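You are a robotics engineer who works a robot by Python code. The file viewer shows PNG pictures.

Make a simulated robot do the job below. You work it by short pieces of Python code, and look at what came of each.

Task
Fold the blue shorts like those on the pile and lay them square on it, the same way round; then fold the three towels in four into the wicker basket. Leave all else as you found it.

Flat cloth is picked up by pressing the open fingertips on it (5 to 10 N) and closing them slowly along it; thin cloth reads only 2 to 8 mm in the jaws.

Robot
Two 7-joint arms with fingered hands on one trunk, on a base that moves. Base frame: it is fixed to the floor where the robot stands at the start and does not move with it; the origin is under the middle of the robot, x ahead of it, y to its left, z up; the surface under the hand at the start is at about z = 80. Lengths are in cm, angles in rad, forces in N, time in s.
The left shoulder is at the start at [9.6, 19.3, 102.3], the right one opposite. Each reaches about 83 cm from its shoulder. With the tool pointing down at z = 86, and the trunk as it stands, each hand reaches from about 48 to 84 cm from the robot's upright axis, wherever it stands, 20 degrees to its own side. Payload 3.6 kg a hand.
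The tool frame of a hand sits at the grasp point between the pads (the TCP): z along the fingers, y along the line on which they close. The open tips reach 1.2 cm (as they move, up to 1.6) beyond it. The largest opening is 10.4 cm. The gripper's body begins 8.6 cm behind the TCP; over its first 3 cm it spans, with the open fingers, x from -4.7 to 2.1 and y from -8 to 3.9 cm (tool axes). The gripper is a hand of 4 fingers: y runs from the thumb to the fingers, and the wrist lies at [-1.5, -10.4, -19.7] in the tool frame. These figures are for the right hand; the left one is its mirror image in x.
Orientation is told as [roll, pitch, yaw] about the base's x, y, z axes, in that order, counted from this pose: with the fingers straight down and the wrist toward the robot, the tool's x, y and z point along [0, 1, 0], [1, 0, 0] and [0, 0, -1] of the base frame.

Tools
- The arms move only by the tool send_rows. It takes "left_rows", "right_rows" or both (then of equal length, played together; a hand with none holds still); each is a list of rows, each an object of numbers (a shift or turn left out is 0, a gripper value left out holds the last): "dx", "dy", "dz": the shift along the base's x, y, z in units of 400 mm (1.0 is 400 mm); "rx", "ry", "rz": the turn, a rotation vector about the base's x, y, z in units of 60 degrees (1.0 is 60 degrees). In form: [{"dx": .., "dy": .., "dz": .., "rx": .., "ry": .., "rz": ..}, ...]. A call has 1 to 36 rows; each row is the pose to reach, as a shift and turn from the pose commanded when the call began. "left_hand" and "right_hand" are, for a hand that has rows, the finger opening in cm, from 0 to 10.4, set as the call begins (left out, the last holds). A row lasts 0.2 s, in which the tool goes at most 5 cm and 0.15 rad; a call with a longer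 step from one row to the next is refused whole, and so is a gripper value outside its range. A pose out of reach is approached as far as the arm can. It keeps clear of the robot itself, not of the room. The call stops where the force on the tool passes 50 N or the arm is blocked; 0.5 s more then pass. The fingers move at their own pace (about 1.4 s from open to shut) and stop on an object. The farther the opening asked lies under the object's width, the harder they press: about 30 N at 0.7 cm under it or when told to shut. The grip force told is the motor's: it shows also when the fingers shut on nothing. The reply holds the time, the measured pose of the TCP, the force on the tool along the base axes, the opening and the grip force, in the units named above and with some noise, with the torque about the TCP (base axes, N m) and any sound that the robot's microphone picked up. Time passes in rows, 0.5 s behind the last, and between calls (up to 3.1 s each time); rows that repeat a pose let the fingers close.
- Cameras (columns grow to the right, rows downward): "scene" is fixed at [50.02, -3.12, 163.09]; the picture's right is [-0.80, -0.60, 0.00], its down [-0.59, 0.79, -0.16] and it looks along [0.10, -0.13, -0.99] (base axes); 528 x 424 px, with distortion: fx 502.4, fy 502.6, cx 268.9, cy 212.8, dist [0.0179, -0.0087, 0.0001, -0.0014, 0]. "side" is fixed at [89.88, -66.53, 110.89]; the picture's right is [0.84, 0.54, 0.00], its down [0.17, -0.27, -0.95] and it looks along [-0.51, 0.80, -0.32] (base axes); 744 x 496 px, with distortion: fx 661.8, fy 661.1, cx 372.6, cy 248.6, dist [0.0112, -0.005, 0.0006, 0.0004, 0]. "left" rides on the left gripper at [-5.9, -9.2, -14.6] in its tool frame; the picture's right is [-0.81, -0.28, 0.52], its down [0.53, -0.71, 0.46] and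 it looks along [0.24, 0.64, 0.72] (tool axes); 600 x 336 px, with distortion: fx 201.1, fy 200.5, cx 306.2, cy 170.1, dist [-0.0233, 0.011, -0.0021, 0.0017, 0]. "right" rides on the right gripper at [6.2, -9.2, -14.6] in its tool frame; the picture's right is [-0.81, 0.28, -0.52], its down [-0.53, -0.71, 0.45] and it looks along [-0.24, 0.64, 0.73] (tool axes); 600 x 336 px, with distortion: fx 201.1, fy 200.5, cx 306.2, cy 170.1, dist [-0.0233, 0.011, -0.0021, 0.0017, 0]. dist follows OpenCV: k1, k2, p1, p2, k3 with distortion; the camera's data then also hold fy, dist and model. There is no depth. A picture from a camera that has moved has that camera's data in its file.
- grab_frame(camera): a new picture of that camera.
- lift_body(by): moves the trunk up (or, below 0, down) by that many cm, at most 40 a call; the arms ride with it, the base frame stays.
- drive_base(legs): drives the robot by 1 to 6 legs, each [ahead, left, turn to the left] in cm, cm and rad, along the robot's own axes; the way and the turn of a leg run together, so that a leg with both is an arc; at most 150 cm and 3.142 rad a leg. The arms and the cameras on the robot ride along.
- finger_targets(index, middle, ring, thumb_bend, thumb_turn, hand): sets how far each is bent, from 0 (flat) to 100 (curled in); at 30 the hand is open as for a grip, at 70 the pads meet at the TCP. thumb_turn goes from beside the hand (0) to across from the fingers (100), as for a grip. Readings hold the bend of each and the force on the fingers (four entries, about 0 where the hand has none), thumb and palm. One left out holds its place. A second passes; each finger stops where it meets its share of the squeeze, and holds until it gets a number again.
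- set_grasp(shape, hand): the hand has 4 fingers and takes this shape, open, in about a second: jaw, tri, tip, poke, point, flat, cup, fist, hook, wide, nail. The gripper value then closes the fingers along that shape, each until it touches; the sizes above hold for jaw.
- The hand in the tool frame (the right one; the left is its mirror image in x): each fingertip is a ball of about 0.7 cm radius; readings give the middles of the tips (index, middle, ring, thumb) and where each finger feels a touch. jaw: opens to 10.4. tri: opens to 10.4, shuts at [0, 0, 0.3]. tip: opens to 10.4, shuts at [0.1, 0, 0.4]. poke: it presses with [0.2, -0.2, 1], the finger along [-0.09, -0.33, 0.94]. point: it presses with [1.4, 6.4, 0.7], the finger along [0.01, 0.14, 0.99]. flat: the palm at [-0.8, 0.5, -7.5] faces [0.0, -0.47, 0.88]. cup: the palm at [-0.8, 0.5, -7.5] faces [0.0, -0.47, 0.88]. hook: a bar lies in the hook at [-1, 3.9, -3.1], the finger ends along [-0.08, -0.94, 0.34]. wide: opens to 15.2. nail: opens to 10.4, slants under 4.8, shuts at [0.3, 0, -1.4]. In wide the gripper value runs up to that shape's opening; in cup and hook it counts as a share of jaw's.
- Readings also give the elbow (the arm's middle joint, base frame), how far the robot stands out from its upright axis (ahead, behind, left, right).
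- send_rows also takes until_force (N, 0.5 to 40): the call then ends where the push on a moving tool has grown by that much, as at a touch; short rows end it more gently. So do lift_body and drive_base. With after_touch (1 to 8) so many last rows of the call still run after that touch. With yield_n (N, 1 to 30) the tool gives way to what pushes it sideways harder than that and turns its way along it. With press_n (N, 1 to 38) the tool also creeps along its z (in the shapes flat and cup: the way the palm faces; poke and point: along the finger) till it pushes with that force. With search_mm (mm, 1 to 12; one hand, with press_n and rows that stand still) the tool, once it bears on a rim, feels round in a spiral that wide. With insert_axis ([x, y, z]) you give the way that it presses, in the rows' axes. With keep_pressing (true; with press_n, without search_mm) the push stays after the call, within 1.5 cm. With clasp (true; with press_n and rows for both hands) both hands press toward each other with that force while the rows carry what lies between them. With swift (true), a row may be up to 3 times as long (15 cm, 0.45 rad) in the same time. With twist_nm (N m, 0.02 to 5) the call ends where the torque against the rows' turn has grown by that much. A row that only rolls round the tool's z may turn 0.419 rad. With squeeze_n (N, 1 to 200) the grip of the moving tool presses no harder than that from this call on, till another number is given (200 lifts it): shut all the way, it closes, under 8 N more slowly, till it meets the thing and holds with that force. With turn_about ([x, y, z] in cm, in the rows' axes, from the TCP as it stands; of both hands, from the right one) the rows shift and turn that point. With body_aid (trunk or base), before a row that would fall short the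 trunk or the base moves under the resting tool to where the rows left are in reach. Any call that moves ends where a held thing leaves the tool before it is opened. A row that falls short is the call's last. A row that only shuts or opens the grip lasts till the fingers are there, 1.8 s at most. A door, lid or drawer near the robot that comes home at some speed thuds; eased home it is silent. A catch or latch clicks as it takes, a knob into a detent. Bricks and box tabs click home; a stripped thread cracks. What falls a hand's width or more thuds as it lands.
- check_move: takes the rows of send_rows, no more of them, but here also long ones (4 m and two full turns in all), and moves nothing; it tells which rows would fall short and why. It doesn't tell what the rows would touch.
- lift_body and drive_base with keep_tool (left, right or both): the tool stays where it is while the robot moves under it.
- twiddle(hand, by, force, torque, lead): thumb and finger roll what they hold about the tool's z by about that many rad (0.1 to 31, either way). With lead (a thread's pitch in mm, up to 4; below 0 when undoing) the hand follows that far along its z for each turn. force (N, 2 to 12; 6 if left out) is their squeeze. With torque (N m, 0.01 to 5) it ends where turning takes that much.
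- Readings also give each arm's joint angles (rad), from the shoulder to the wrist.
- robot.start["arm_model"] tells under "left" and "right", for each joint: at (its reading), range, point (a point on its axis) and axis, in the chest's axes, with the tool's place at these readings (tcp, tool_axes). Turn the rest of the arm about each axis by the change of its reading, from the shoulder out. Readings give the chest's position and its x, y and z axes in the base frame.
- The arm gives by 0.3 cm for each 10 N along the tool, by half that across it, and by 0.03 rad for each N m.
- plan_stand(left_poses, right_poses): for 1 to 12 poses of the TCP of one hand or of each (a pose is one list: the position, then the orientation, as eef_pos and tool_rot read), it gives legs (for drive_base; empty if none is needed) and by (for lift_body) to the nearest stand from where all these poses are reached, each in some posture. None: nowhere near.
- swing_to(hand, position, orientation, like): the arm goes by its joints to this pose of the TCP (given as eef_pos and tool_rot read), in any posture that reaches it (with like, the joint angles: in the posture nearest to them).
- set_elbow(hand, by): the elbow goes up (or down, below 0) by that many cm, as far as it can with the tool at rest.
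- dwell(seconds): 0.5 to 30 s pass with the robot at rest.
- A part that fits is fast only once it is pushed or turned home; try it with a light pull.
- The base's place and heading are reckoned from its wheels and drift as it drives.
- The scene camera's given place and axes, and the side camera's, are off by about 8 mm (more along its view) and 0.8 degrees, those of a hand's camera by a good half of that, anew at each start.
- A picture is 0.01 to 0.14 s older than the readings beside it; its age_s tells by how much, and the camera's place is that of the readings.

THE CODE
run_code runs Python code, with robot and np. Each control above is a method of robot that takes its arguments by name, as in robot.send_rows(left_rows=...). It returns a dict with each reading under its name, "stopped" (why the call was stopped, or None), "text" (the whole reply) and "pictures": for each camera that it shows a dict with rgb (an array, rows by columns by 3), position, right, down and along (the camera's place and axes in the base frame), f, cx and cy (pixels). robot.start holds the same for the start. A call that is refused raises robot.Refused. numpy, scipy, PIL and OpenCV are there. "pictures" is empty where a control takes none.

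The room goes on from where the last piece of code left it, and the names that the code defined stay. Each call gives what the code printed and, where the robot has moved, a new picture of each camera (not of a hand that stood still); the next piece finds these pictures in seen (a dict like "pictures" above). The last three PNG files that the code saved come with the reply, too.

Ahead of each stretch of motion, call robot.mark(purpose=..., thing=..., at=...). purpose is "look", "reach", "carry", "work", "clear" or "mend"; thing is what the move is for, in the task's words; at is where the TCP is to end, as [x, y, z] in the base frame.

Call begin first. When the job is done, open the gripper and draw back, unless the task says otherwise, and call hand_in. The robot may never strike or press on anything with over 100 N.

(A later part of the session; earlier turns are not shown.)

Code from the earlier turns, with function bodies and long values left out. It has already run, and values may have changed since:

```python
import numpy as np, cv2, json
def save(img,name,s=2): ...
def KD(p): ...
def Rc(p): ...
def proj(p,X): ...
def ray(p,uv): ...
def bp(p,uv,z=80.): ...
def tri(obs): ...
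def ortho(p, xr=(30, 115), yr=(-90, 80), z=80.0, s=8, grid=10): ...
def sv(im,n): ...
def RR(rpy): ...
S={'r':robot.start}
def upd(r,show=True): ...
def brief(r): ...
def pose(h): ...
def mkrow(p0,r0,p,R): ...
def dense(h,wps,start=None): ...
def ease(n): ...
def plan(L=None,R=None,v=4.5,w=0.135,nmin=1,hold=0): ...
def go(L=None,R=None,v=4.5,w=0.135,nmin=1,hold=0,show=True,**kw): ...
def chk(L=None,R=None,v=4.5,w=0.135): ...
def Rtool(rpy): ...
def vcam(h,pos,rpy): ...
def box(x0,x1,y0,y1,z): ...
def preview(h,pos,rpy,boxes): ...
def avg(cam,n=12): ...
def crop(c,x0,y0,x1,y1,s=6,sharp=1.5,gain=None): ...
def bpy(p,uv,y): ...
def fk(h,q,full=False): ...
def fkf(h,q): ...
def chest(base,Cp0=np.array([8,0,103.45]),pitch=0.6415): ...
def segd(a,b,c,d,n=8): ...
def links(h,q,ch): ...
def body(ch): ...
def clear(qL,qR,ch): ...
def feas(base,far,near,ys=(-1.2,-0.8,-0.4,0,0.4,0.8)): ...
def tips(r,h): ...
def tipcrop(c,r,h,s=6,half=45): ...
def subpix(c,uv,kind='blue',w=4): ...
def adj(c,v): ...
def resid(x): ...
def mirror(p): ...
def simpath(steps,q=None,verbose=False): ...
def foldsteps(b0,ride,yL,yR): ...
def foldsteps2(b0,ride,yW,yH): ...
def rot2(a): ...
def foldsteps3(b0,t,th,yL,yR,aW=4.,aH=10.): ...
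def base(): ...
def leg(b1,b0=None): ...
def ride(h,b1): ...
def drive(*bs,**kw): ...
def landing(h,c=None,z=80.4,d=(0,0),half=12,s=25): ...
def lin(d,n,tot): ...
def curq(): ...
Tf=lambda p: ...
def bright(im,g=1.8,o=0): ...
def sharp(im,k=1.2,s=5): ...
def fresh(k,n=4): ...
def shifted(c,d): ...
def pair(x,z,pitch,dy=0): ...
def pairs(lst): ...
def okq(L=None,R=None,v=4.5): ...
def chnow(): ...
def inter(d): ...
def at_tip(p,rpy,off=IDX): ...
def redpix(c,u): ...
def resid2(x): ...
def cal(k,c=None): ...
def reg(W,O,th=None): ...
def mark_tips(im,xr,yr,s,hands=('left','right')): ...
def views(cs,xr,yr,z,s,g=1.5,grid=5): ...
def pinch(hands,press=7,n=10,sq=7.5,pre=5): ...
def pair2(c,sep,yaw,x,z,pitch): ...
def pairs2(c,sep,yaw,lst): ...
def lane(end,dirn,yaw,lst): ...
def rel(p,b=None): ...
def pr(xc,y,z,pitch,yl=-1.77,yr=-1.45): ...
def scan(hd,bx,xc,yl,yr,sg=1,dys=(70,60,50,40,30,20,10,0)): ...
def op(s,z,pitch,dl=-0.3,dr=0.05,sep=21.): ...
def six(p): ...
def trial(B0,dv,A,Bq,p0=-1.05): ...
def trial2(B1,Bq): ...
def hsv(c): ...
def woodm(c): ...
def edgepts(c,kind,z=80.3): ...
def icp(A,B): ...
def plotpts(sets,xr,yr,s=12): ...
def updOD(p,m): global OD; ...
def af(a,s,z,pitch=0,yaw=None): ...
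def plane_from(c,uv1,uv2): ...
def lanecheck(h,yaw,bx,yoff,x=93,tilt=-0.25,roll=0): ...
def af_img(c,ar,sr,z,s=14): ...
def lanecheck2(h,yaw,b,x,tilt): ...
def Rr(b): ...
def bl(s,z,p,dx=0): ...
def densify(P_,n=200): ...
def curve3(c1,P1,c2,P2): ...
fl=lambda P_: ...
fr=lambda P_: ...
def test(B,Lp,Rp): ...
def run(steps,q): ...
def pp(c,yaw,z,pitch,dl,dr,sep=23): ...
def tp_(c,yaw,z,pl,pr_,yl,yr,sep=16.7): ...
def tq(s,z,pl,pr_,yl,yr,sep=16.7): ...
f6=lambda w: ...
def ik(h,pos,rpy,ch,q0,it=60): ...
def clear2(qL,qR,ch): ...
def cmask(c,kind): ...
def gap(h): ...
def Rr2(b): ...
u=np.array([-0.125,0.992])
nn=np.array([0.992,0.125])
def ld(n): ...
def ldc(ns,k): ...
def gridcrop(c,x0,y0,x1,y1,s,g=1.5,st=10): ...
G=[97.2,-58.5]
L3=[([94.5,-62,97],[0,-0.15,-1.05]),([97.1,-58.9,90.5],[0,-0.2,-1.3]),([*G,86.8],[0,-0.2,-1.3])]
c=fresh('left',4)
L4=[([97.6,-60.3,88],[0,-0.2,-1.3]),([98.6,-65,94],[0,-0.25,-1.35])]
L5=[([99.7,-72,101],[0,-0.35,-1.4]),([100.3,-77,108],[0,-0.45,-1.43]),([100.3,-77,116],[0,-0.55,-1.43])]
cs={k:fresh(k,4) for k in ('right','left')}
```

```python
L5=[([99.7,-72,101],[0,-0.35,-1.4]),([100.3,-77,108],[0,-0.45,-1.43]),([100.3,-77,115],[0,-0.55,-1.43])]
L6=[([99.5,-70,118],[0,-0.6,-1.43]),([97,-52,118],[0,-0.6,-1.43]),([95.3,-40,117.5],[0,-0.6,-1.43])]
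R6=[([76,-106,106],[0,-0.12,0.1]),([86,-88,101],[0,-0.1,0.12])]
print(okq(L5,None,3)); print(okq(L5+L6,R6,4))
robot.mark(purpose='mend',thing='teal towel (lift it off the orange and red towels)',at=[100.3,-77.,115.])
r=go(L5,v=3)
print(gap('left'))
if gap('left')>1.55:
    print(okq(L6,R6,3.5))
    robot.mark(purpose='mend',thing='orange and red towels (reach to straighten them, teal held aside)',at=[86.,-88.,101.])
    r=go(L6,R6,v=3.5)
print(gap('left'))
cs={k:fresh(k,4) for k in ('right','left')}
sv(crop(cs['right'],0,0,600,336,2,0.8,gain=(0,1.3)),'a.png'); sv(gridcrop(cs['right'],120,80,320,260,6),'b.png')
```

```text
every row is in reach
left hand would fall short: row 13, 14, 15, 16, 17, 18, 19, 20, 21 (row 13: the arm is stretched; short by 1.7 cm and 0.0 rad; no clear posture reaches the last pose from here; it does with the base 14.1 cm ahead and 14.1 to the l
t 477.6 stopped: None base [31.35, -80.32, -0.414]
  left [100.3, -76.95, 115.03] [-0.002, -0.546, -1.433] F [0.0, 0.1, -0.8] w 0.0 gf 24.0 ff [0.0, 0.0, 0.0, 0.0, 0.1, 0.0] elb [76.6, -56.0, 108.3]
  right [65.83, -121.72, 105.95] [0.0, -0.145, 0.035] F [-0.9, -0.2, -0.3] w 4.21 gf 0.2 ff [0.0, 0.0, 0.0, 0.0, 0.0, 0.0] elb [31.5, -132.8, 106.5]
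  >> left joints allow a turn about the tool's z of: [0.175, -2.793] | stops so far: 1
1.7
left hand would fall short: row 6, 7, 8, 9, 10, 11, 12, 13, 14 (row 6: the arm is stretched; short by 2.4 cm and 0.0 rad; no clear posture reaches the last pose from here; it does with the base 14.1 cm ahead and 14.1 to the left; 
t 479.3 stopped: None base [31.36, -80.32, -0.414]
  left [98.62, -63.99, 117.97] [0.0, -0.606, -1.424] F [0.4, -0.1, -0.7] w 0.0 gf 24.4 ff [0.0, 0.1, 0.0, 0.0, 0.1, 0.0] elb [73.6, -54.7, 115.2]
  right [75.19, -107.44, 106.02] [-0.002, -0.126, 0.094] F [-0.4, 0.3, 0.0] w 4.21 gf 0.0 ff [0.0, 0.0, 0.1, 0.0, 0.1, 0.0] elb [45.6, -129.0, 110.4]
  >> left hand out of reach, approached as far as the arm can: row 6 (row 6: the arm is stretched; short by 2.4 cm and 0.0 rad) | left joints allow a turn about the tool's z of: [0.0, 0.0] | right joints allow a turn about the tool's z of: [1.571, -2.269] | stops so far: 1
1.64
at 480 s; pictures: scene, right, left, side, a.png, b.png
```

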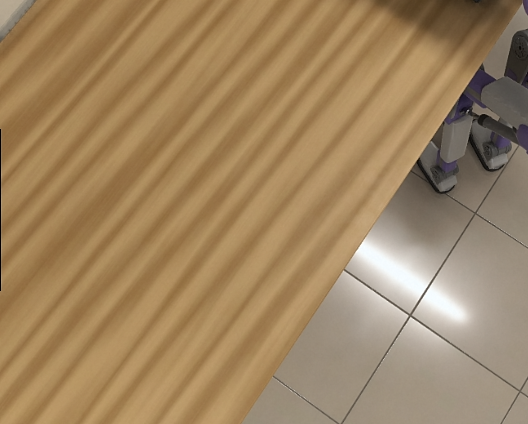

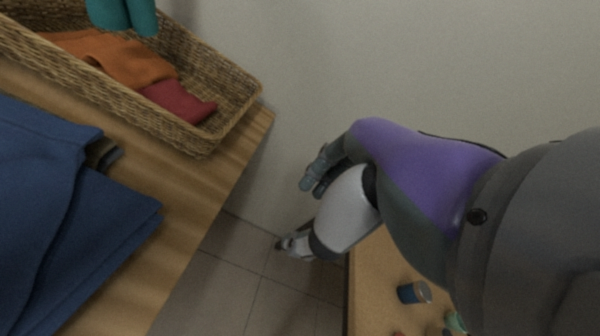

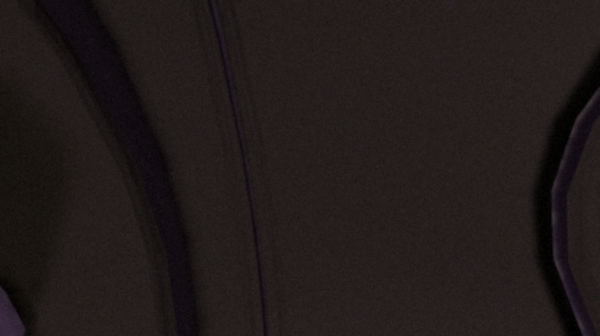

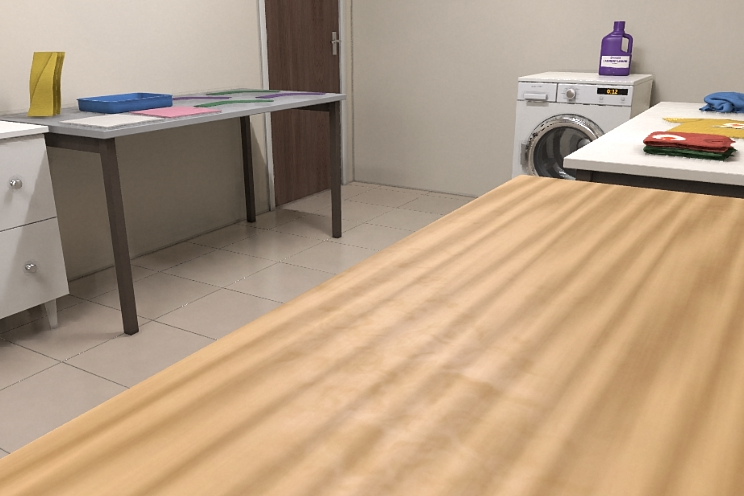

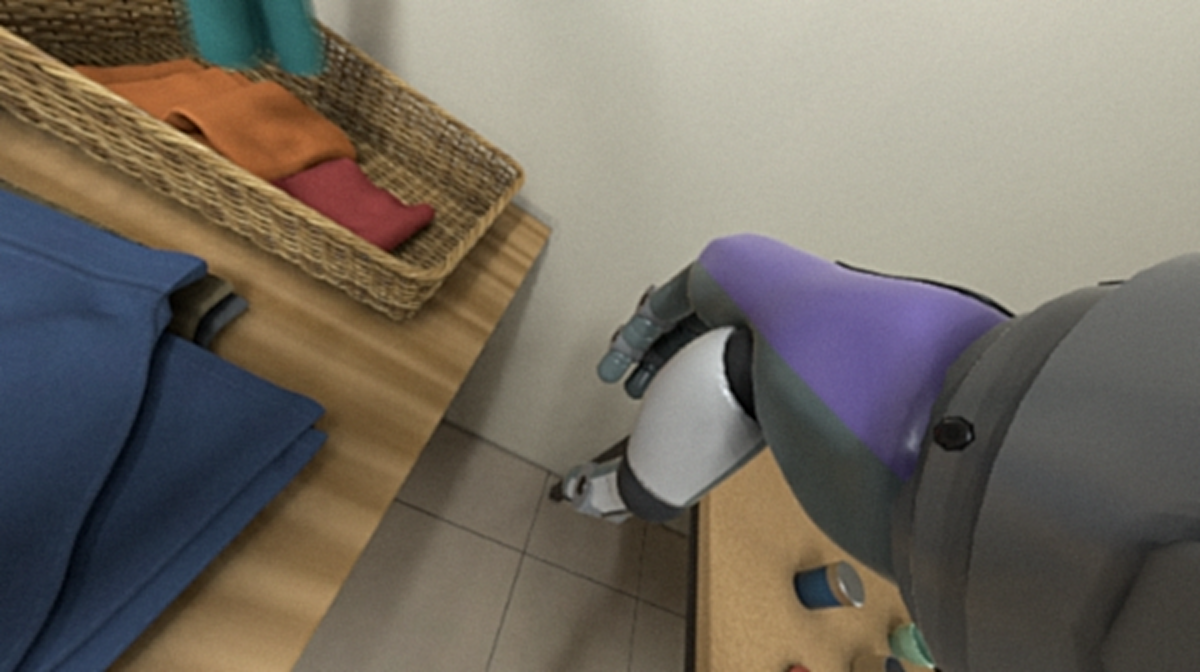

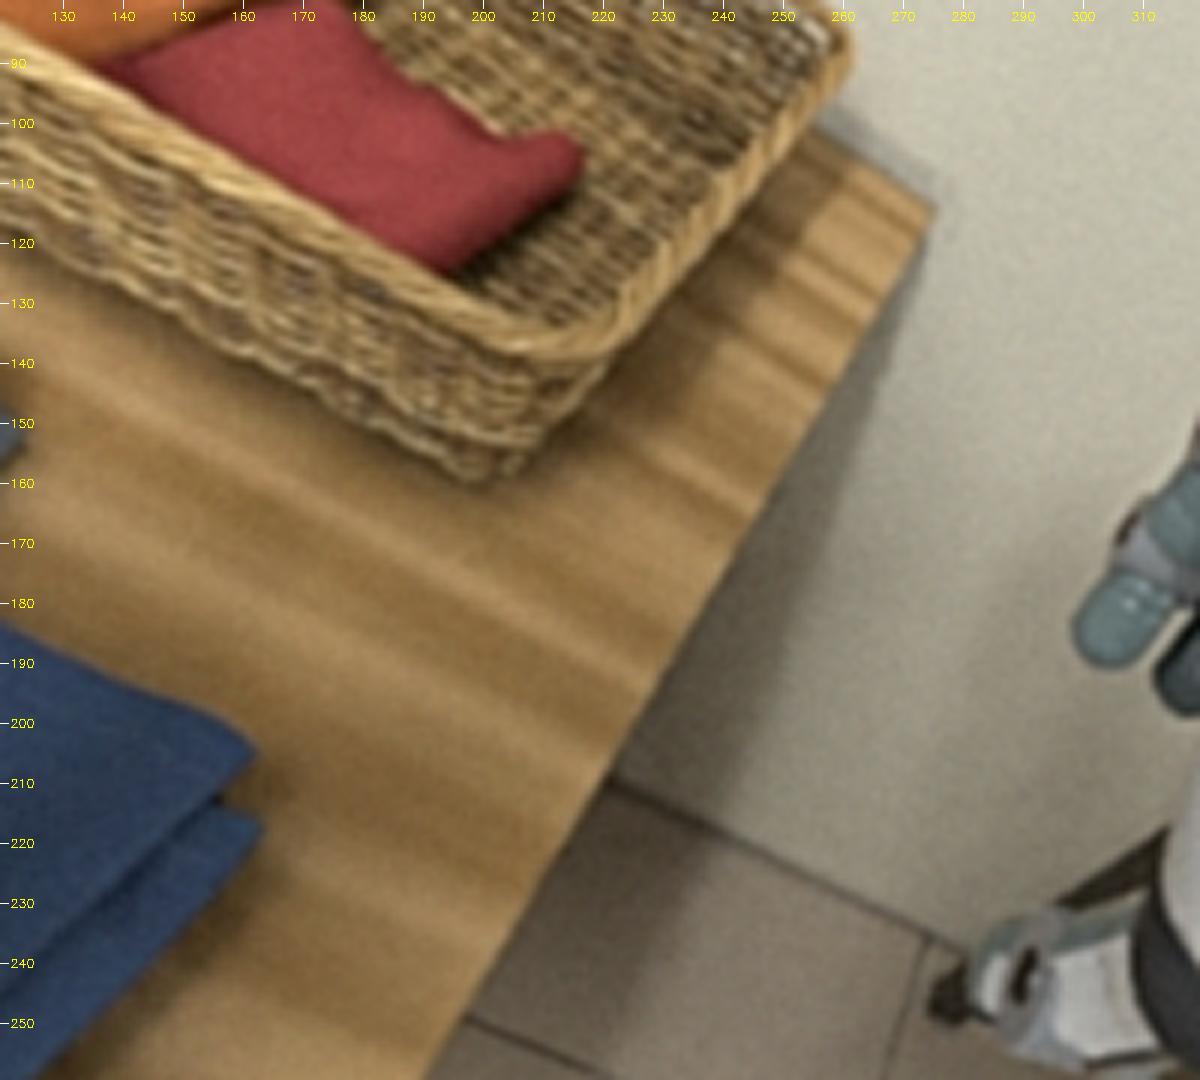

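```python
cR1=fresh('right',8)
sv(gridcrop(cR1,0,0,280,150,5,1.6),'a.png')
sv(np.hstack([views([cR1],(80,120),(-100,-44),83,14,1.6)]),'b.png')
print(gap('left'),S['r']['left_fingertips'],S['r'].get('left_finger_touch'))
print([k for k in S['r'].keys()])
```

```text
1.64 [[-0.78, 0.79, 0.52], [1.09, 0.51, 0.26], [2.78, 0.13, 0.09], [-0.32, -0.78, 0.39]] None
['stopped', 'text', 'time_s', 'left_eef_pos', 'left_tool_rot', 'left_contact_force', 'left_torque', 'left_gripper_width', 'left_finger_force', 'left_shape', 'left_bend', 'left_finger forces', 'left_fingertips', 'left_joint angles', 'left_elbow', 'left hand out of reach, approached as far as the arm can', 'right_eef_pos', 'right_tool_rot', 'right_contact_force', 'right_torque', 'right_gripper_width', 'right_finger_force', 'right_shape', 'right_bend', 'right_finger forces', 'right_fingertips', 'right_joint angles', 'right_elbow', "left joints allow a turn about the tool's z of", "right joints allow a turn about the tool's z of", 'trunk travel left (down, up)', 'robot x, y, heading', 'stands out', 'chest position', 'chest axes', 'stops so far', 'pictures']
at 483 s; pictures: a.png, b.png
```

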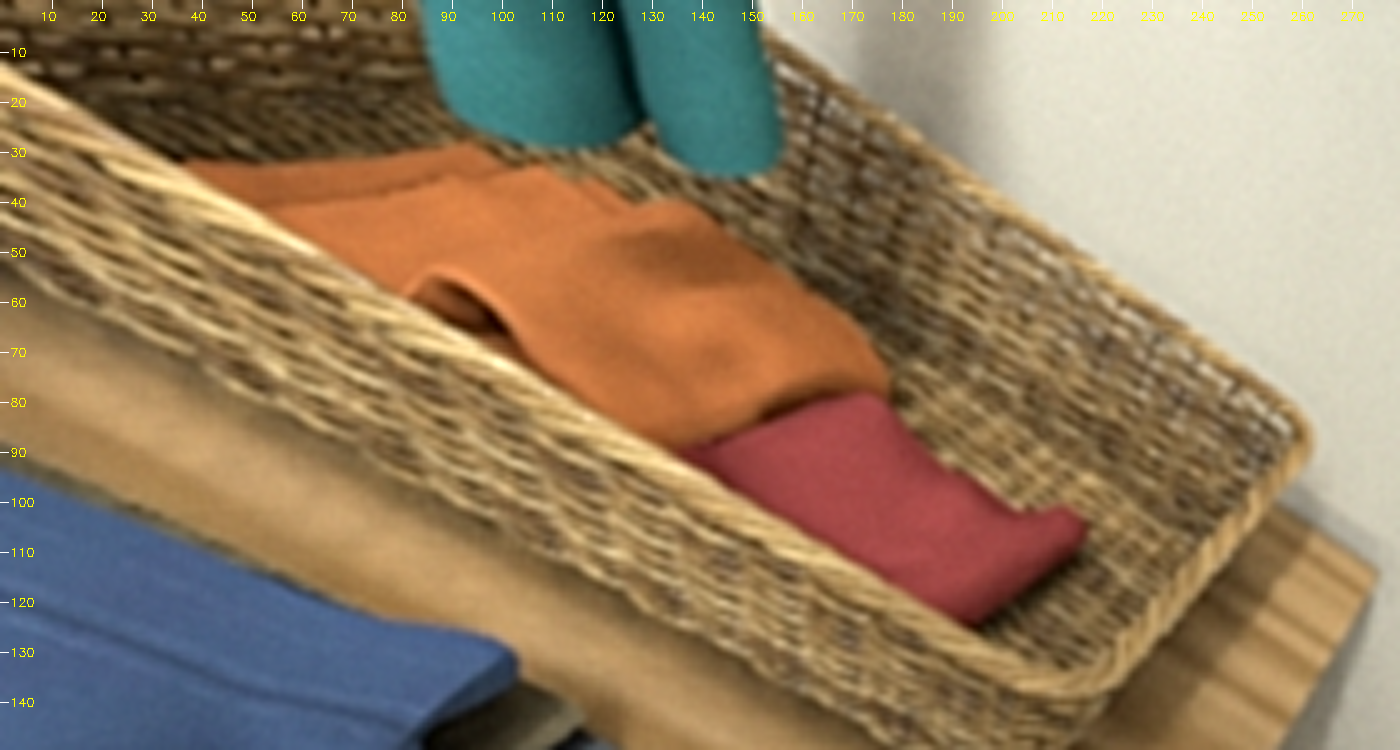

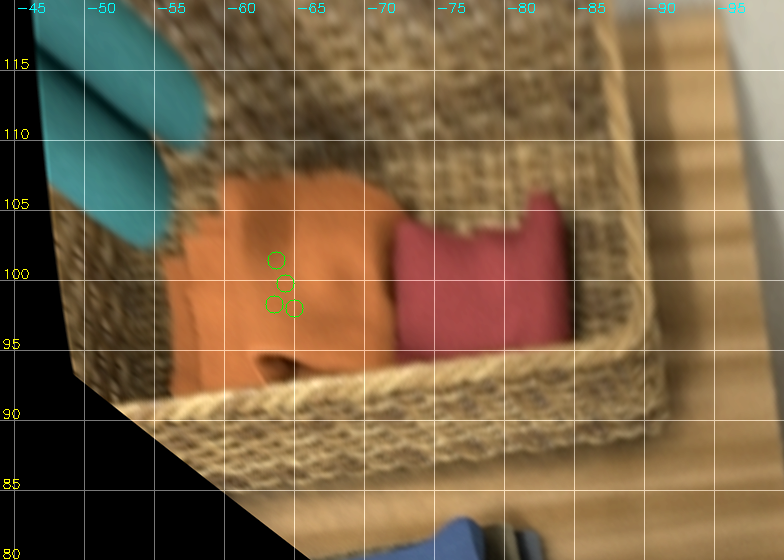

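```python
g=robot.grab_frame(camera='right'); print({k:g[k] for k in g if 'fingertips' in k or 'time' in k})
print(S['r']['trunk travel left (down, up)'],S['r']['stands out'],S['r']['chest position'])
OL=np.array([96.8,-48.7])   # left rim, lane
def PL(s,z,pit,l=0,yaw=-1.45): return ([*(OL-u*s+nn*l),z],[0,pit,yaw])
Lpath=[PL(-6,116,-0.55),PL(-6,109,-0.45),PL(8,107,-0.45),PL(19,105,-0.45),PL(28,98,-0.35),PL(33,88,-0.1)]
Rpath=[([96,-58,88],[0,-0.1,0.2]),([99,-82,86],[0,-0.1,0.2])]
ps=robot.plan_stand(left_poses=[[float(x) for x in (*a,*b)] for a,b in Lpath],right_poses=[[float(x) for x in (*a,*b)] for a,b in Rpath])
print(ps['text'] if isinstance(ps,dict) else ps)
```

```text
{}
[-24.7, 29.0] [59.0, 29.0, 66.0, 46.0] [38.66, -83.57, 103.06]
legs: [[0.0, 22.5, 0.0]]
by: 10.0
at 483 s; pictures: scene, side
```

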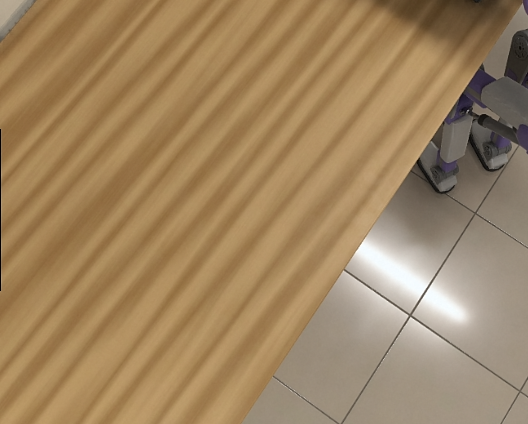

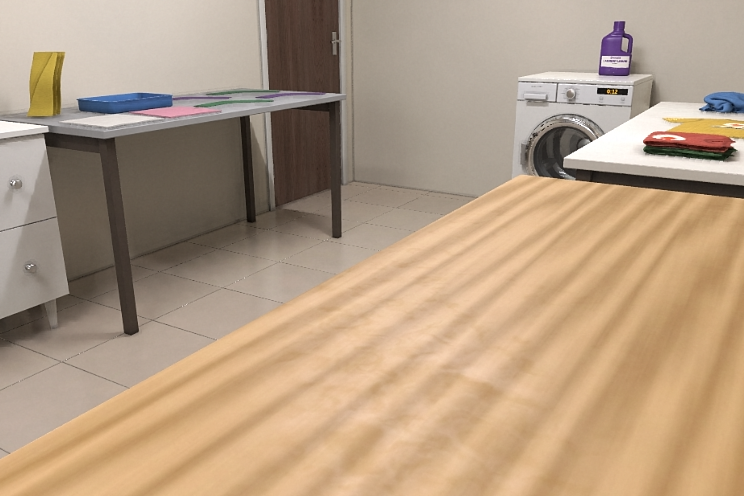

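```python
Lpath=[PL(-6,112,-0.45),PL(-6,108.5,-0.4),PL(8,107,-0.4),PL(19,105,-0.4),PL(28,98,-0.35),PL(33,88,-0.15)]
Rpath=[([96,-58,88],[0,-0.1,0.2]),([97,-62,85],[0,-0.1,0.2]),([99,-82,86],[0,-0.1,0.2])]
q0=curq()
for B in [(x,y,h) for x in(33.5,) for y in(-68,-64,-60,-56) for h in(-0.3,-0.414,-0.55)]:
    ch=chest(np.array(B)); eL=[];eR=[];q=q0['left'].copy(); els=[]
    for a,b in Lpath:
        for _ in range(2): q,e,el=ik('left',np.array(a),np.array(b),ch,q,60)
        eL.append(round(e,1)); els.append(round(q[3],2))
    q=q0['right'].copy(); ers=[]
    for a,b in Rpath:
        for _ in range(2): q,e,el=ik('right',np.array(a),np.array(b),ch,q,60)
        eR.append(round(e,1)); ers.append(round(q[3],2))
    print(B,np.array(eL),np.array(els),np.array(eR),np.array(ers))
```

```text
(33.5, -68, -0.3) [0. 0. 0. 0. 0. 0.] [0.58 0.75 1.12 1.19 1.19 1.05] [0. 0. 0.] [1.06 1.15 1.36]
(33.5, -68, -0.414) [0. 0. 0. 0. 0. 0.] [0.65 0.8  1.19 1.29 1.31 1.21] [1.8 0.  0. ] [1.04 0.96 1.2 ]
(33.5, -68, -0.55) [0.1 0.  0.  0.  0.  0. ] [0.67 0.81 1.25 1.37 1.42 1.35] [11.5  8.   0. ] [1.08 1.01 0.98]
(33.5, -64, -0.3) [0. 0. 0. 0. 0. 0.] [0.81 0.93 1.18 1.19 1.13 0.94] [0. 0. 0.] [1.2  1.26 1.37]
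(33.5, -64, -0.414) [0. 0. 0. 0. 0. 0.] [0.87 0.99 1.26 1.3  1.27 1.12] [0. 0. 0.] [1.03 1.09 1.21]
(33.5, -64, -0.55) [0. 0. 0. 0. 0. 0.] [0.89 1.01 1.32 1.39 1.4  1.28] [7.  1.6 0. ] [1.04 1.01 0.99]
(33.5, -60, -0.3) [0. 0. 0. 0. 0. 0.] [0.96 1.06 1.22 1.17 1.06 0.79] [0. 0. 0.] [1.31 1.34 1.35]
(33.5, -60, -0.414) [0. 0. 0. 0. 0. 0.] [1.02 1.12 1.3  1.29 1.21 1.01] [0. 0. 0.] [1.15 1.19 1.2 ]
(33.5, -60, -0.55) [0. 0. 0. 0. 0. 0.] [1.06 1.15 1.38 1.39 1.35 1.19] [1. 0. 0.] [1.02 0.97 0.97]
(33.5, -56, -0.3) [0. 0. 0. 0. 0. 0.] [1.07 1.16 1.23 1.13 0.95 0.54] [0. 0. 0.] [1.39 1.41 1.32]
(33.5, -56, -0.414) [0. 0. 0. 0. 0. 0.] [1.13 1.22 1.33 1.26 1.13 0.85] [0. 0. 0.] [1.24 1.26 1.16]
(33.5, -56, -0.55) [0. 0. 0. 0. 0. 0.] [1.18 1.26 1.41 1.38 1.29 1.08] [0. 0. 0.] [1.04 1.05 0.93]
at 483 s; pictures: none, as the robot has not moved
```

```python
B1=(32.5,-60.5,-0.35)
print(ride('left',B1),ride('right',B1))
robot.mark(purpose='mend',thing='orange towel (step over to straighten it, teal held aside)',at=[float(x) for x in ride('right',B1)])
r=drive(B1)
print(gap('left'))
cs={k:fresh(k,4) for k in ('right','left')}
sv(crop(cs['left'],0,0,600,336,2,0.8,gain=(0,1.3)),'a.png'); sv(gridcrop(cs['right'],100,20,340,220,5),'b.png')
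sv(np.hstack([views([cs['right']],(80,120),(-100,-44),83,14,1.6)]),'c.png')
```

```text
[np.float64(98.57789185421133), np.float64(-39.901730458527496), np.float64(117.97)] [np.float64(77.97476214696971), np.float64(-84.76127176543989), np.float64(106.02)]
t 485.7 stopped: None base [32.5, -60.26, -0.346]
  left [98.42, -39.39, 117.95] [-0.002, -0.602, -1.354] F [-0.1, 0.0, -0.7] w 0.0 gf 23.8 ff [0.0, 0.0, 0.0, 0.0, 0.0, 0.1] elb [72.8, -31.8, 115.19]
  right [78.02, -84.38, 105.97] [-0.003, -0.124, 0.164] F [-0.6, 0.1, -0.6] w 4.21 gf 0.0 ff [0.0, 0.0, 0.1, 0.0, 0.1, 0.0] elb [50.0, -107.8, 110.4]
  >> stops so far: 1
1.72
at 486 s; pictures: scene, right, left, side, a.png, b.png, c.png
```

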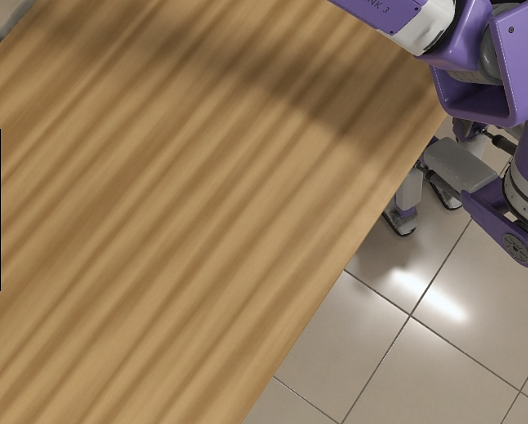

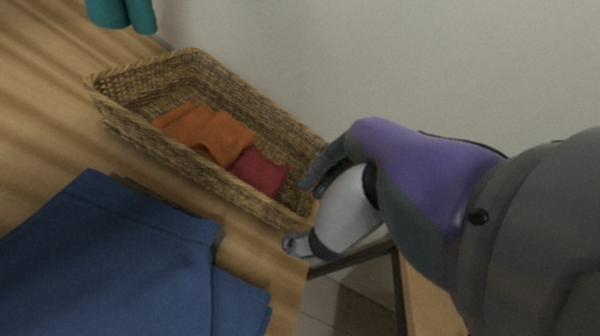

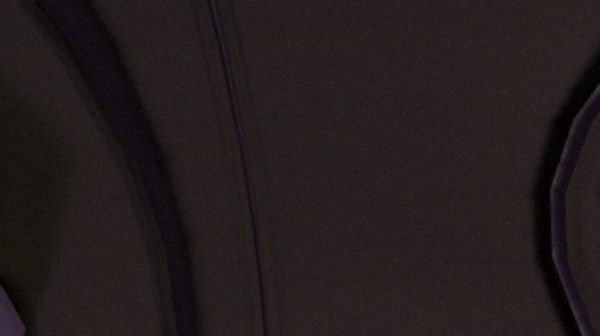

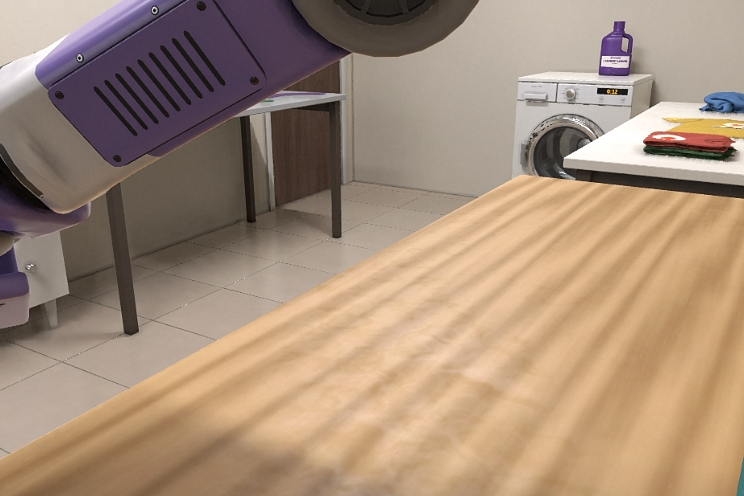

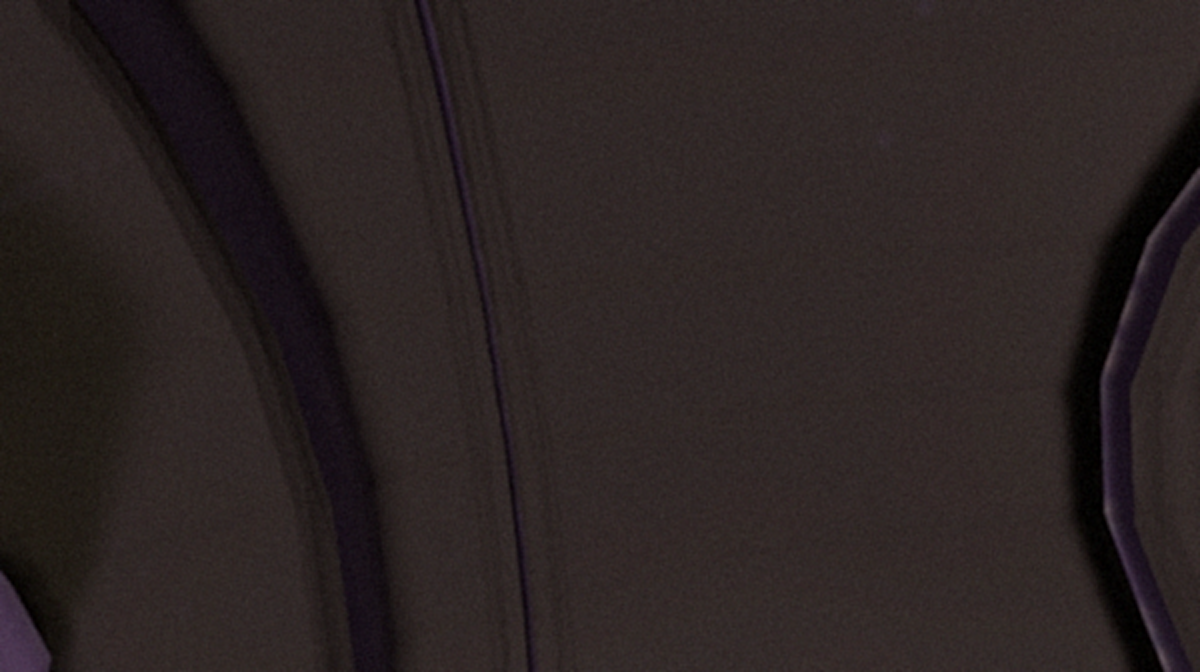

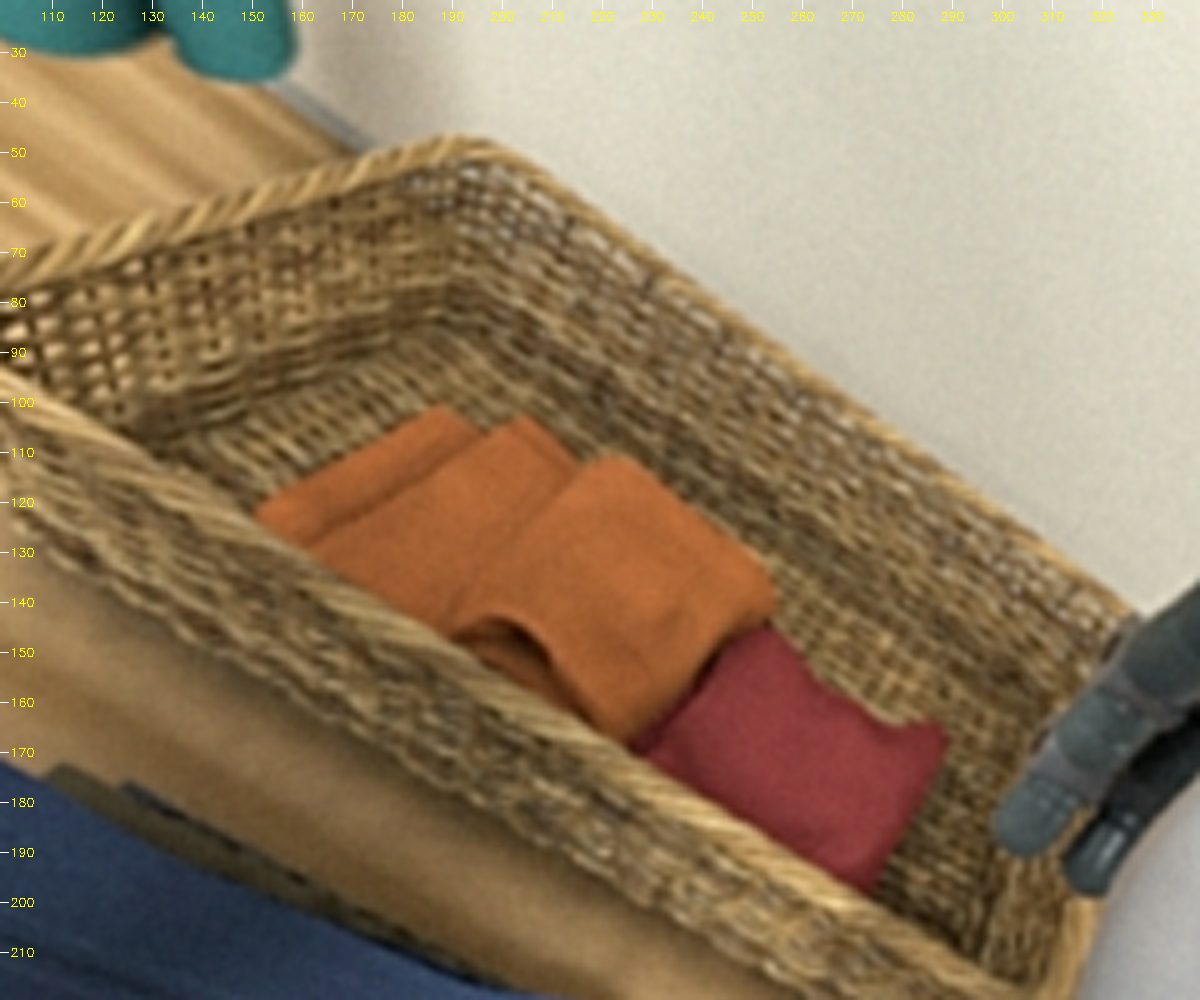

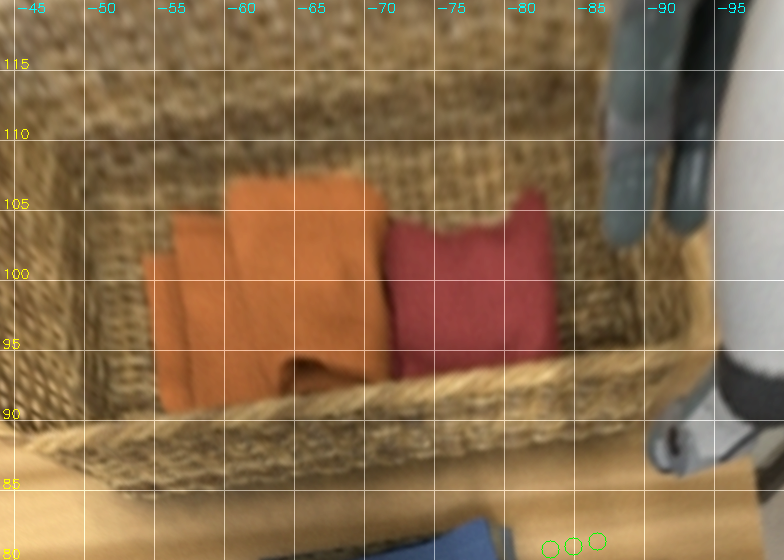

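```python
cR2=cs['right']
R7=[([88,-70,101],[0,-0.1,0.3]),([96.5,-59,94],[0,-0.05,0.45])]
R8=[([97.3,-57.5,84.2],[0,-0.05,0.45]),([98.5,-69,84.6],[0,-0.05,0.45]),([100,-84,86.3],[0,-0.05,0.45])]
t=okq(None,R7+R8,4); print(t)
if t.startswith('every'):
    robot.mark(purpose='mend',thing='orange towel (turn its flipped end back)',at=[96.5,-59.,94.])
    r=go(None,R7,v=4,right_hand=6)
    cR3=fresh('right',6); print(gap('left'))
    sv(gridcrop(cR3,120,60,420,320,4),'a.png')
    sv(np.hstack([views([cR3],(84,114),(-88,-48),83,16,1.6),views([cR2],(84,114),(-88,-48),83,16,1.6)]),'b.png')
```

```text
every row is in reach
t 492.0 stopped: None base [32.5, -60.22, -0.346]
  left [98.41, -39.3, 117.95] [-0.002, -0.602, -1.354] F [0.1, 0.0, -0.9] w 0.0 gf 24.1 ff [0.0, 0.0, 0.0, 0.0, 0.0, 0.1] elb [72.8, -31.8, 115.3]
  right [96.45, -58.85, 94.03] [0.0, -0.047, 0.45] F [-0.3, 0.1, -0.3] w 5.9 gf 0.1 ff [0.0, 0.0, 0.1, 0.0, 0.0, 0.1] elb [65.5, -84.1, 108.4]
  >> right joints allow a turn about the tool's z of: [0.698, -0.524] | stops so far: 1
1.72
at 492 s; pictures: scene, right, side, a.png, b.png
```

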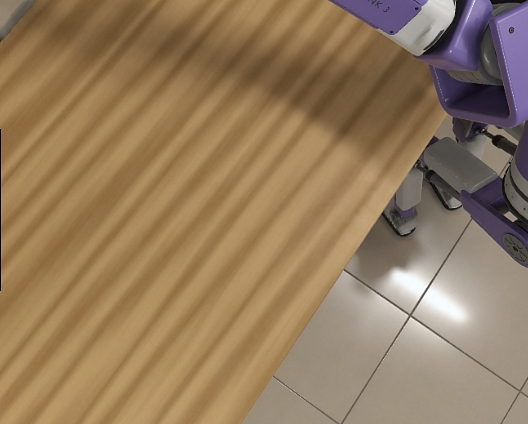

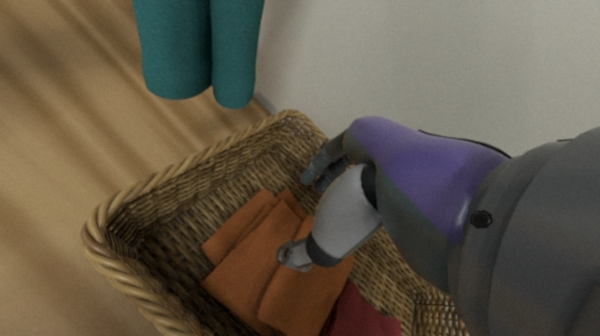

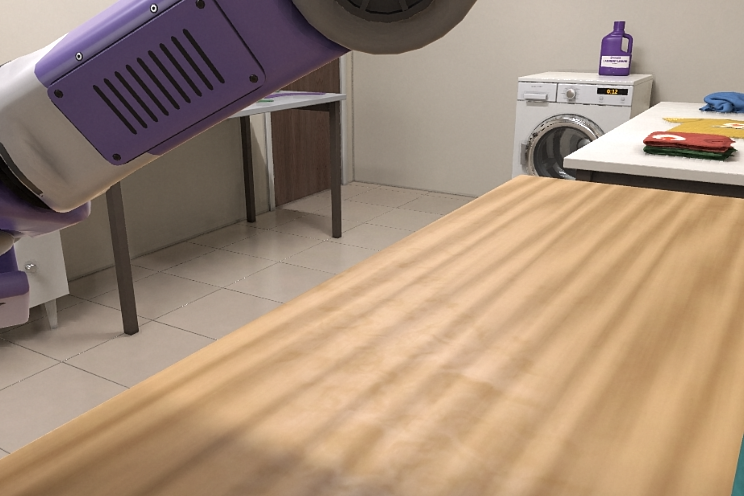

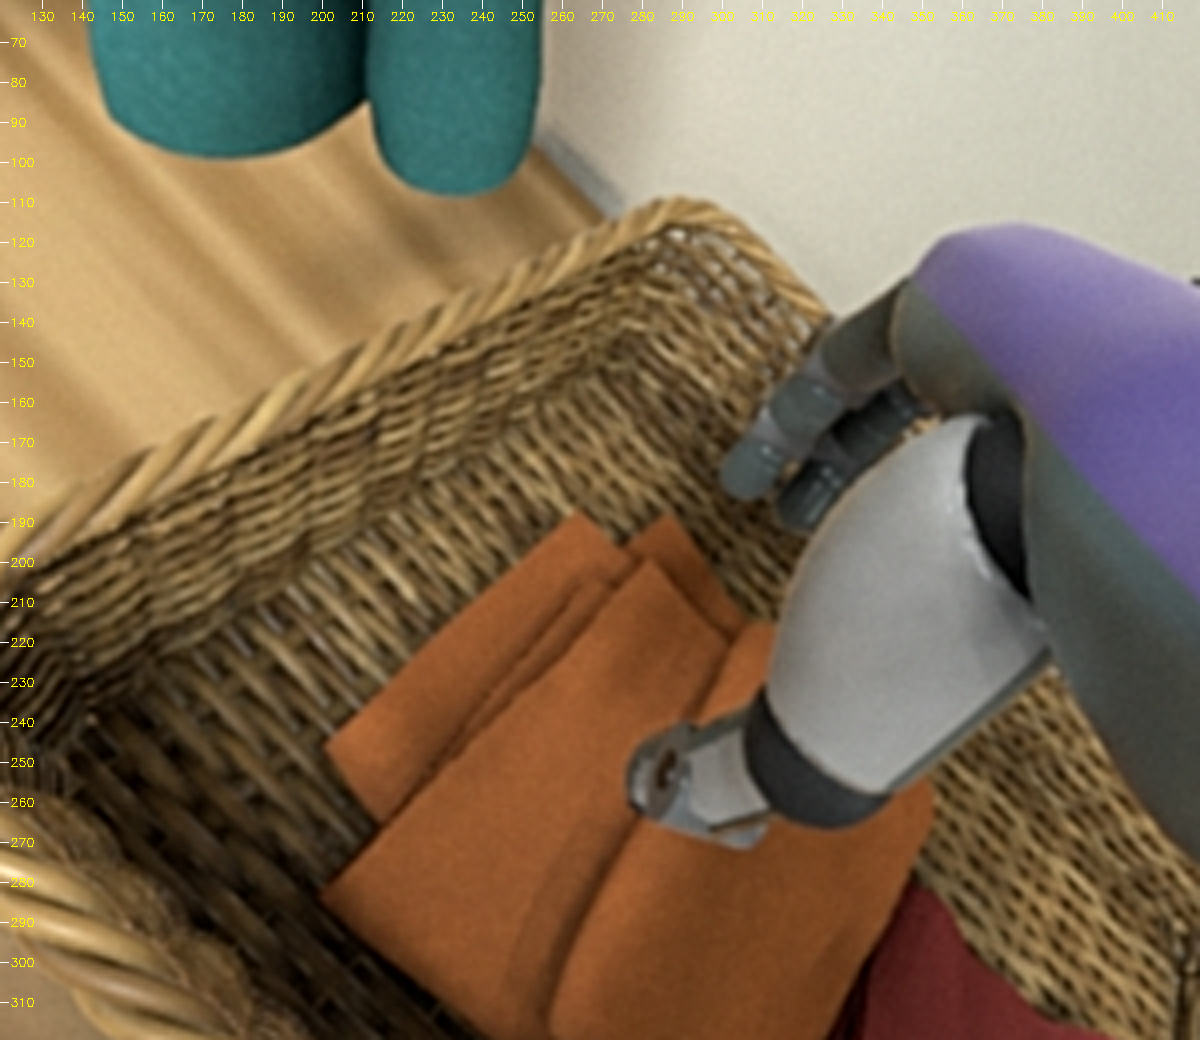

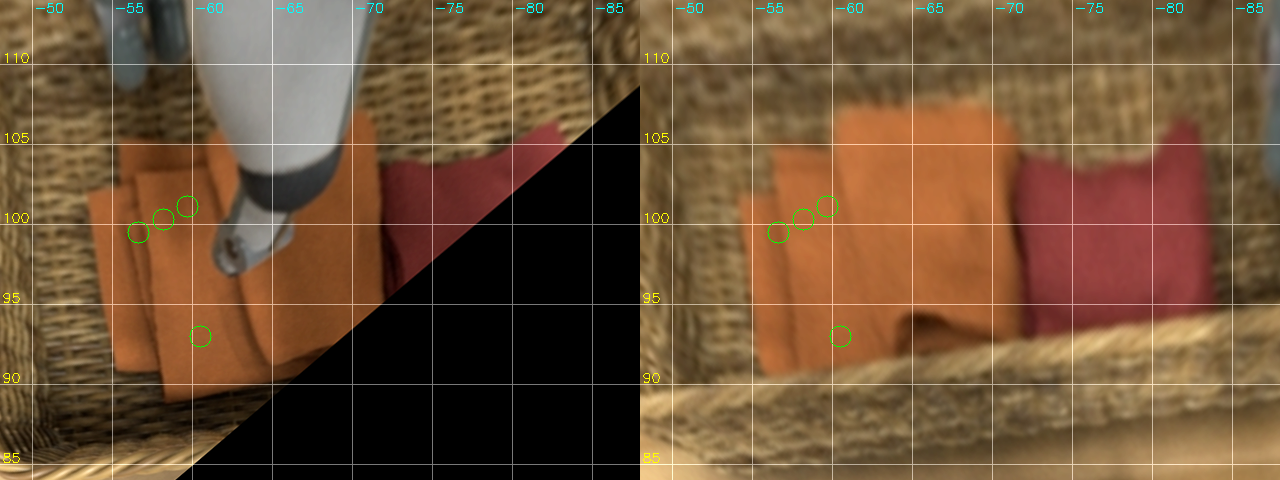

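```python
o=[0,-0.05,0.45]
R8=[([97.2,-58.2,87],o),([97.3,-58.8,84.3],o),([97.7,-63,84.1],o),([98.3,-69,84.7],o),([99,-74,86.2],o),([99.6,-80,86.8],o)]
t=okq(None,R8,1.8); print(t, len(plan(None,R8,1.8)['right_rows']))
if t.startswith('every'):
    robot.mark(purpose='mend',thing='orange towel (turn its flipped end back)',at=[99.6,-80.,86.8])
    r=go(None,R8,v=1.8)
    cR4=fresh('right',6); print(gap('left'))
    sv(gridcrop(cR4,60,60,420,336,4),'a.png')
    sv(np.hstack([views([cR4],(84,114),(-92,-48),83.5,20,1.6)]),'b.png')
```

```text
every row is in reach 22
t 496.8 stopped: None base [32.5, -60.22, -0.346]
  left [98.41, -39.29, 117.95] [-0.002, -0.602, -1.354] F [-0.1, 0.1, -0.7] w 0.0 gf 24.5 ff [0.0, 0.1, 0.1, 0.0, 0.0, 0.0] elb [72.8, -32.0, 115.6]
  right [99.64, -80.1, 86.82] [0.002, -0.047, 0.448] F [-0.4, 0.6, -0.8] w 6.26 gf 0.1 ff [0.0, 0.0, 0.1, 0.1, 0.0, 0.1] elb [62.9, -95.8, 103.1]
  >> right joints allow a turn about the tool's z of: [1.571, -0.524] | stops so far: 1
1.72
at 497 s; pictures: scene, right, side, a.png, b.png
```

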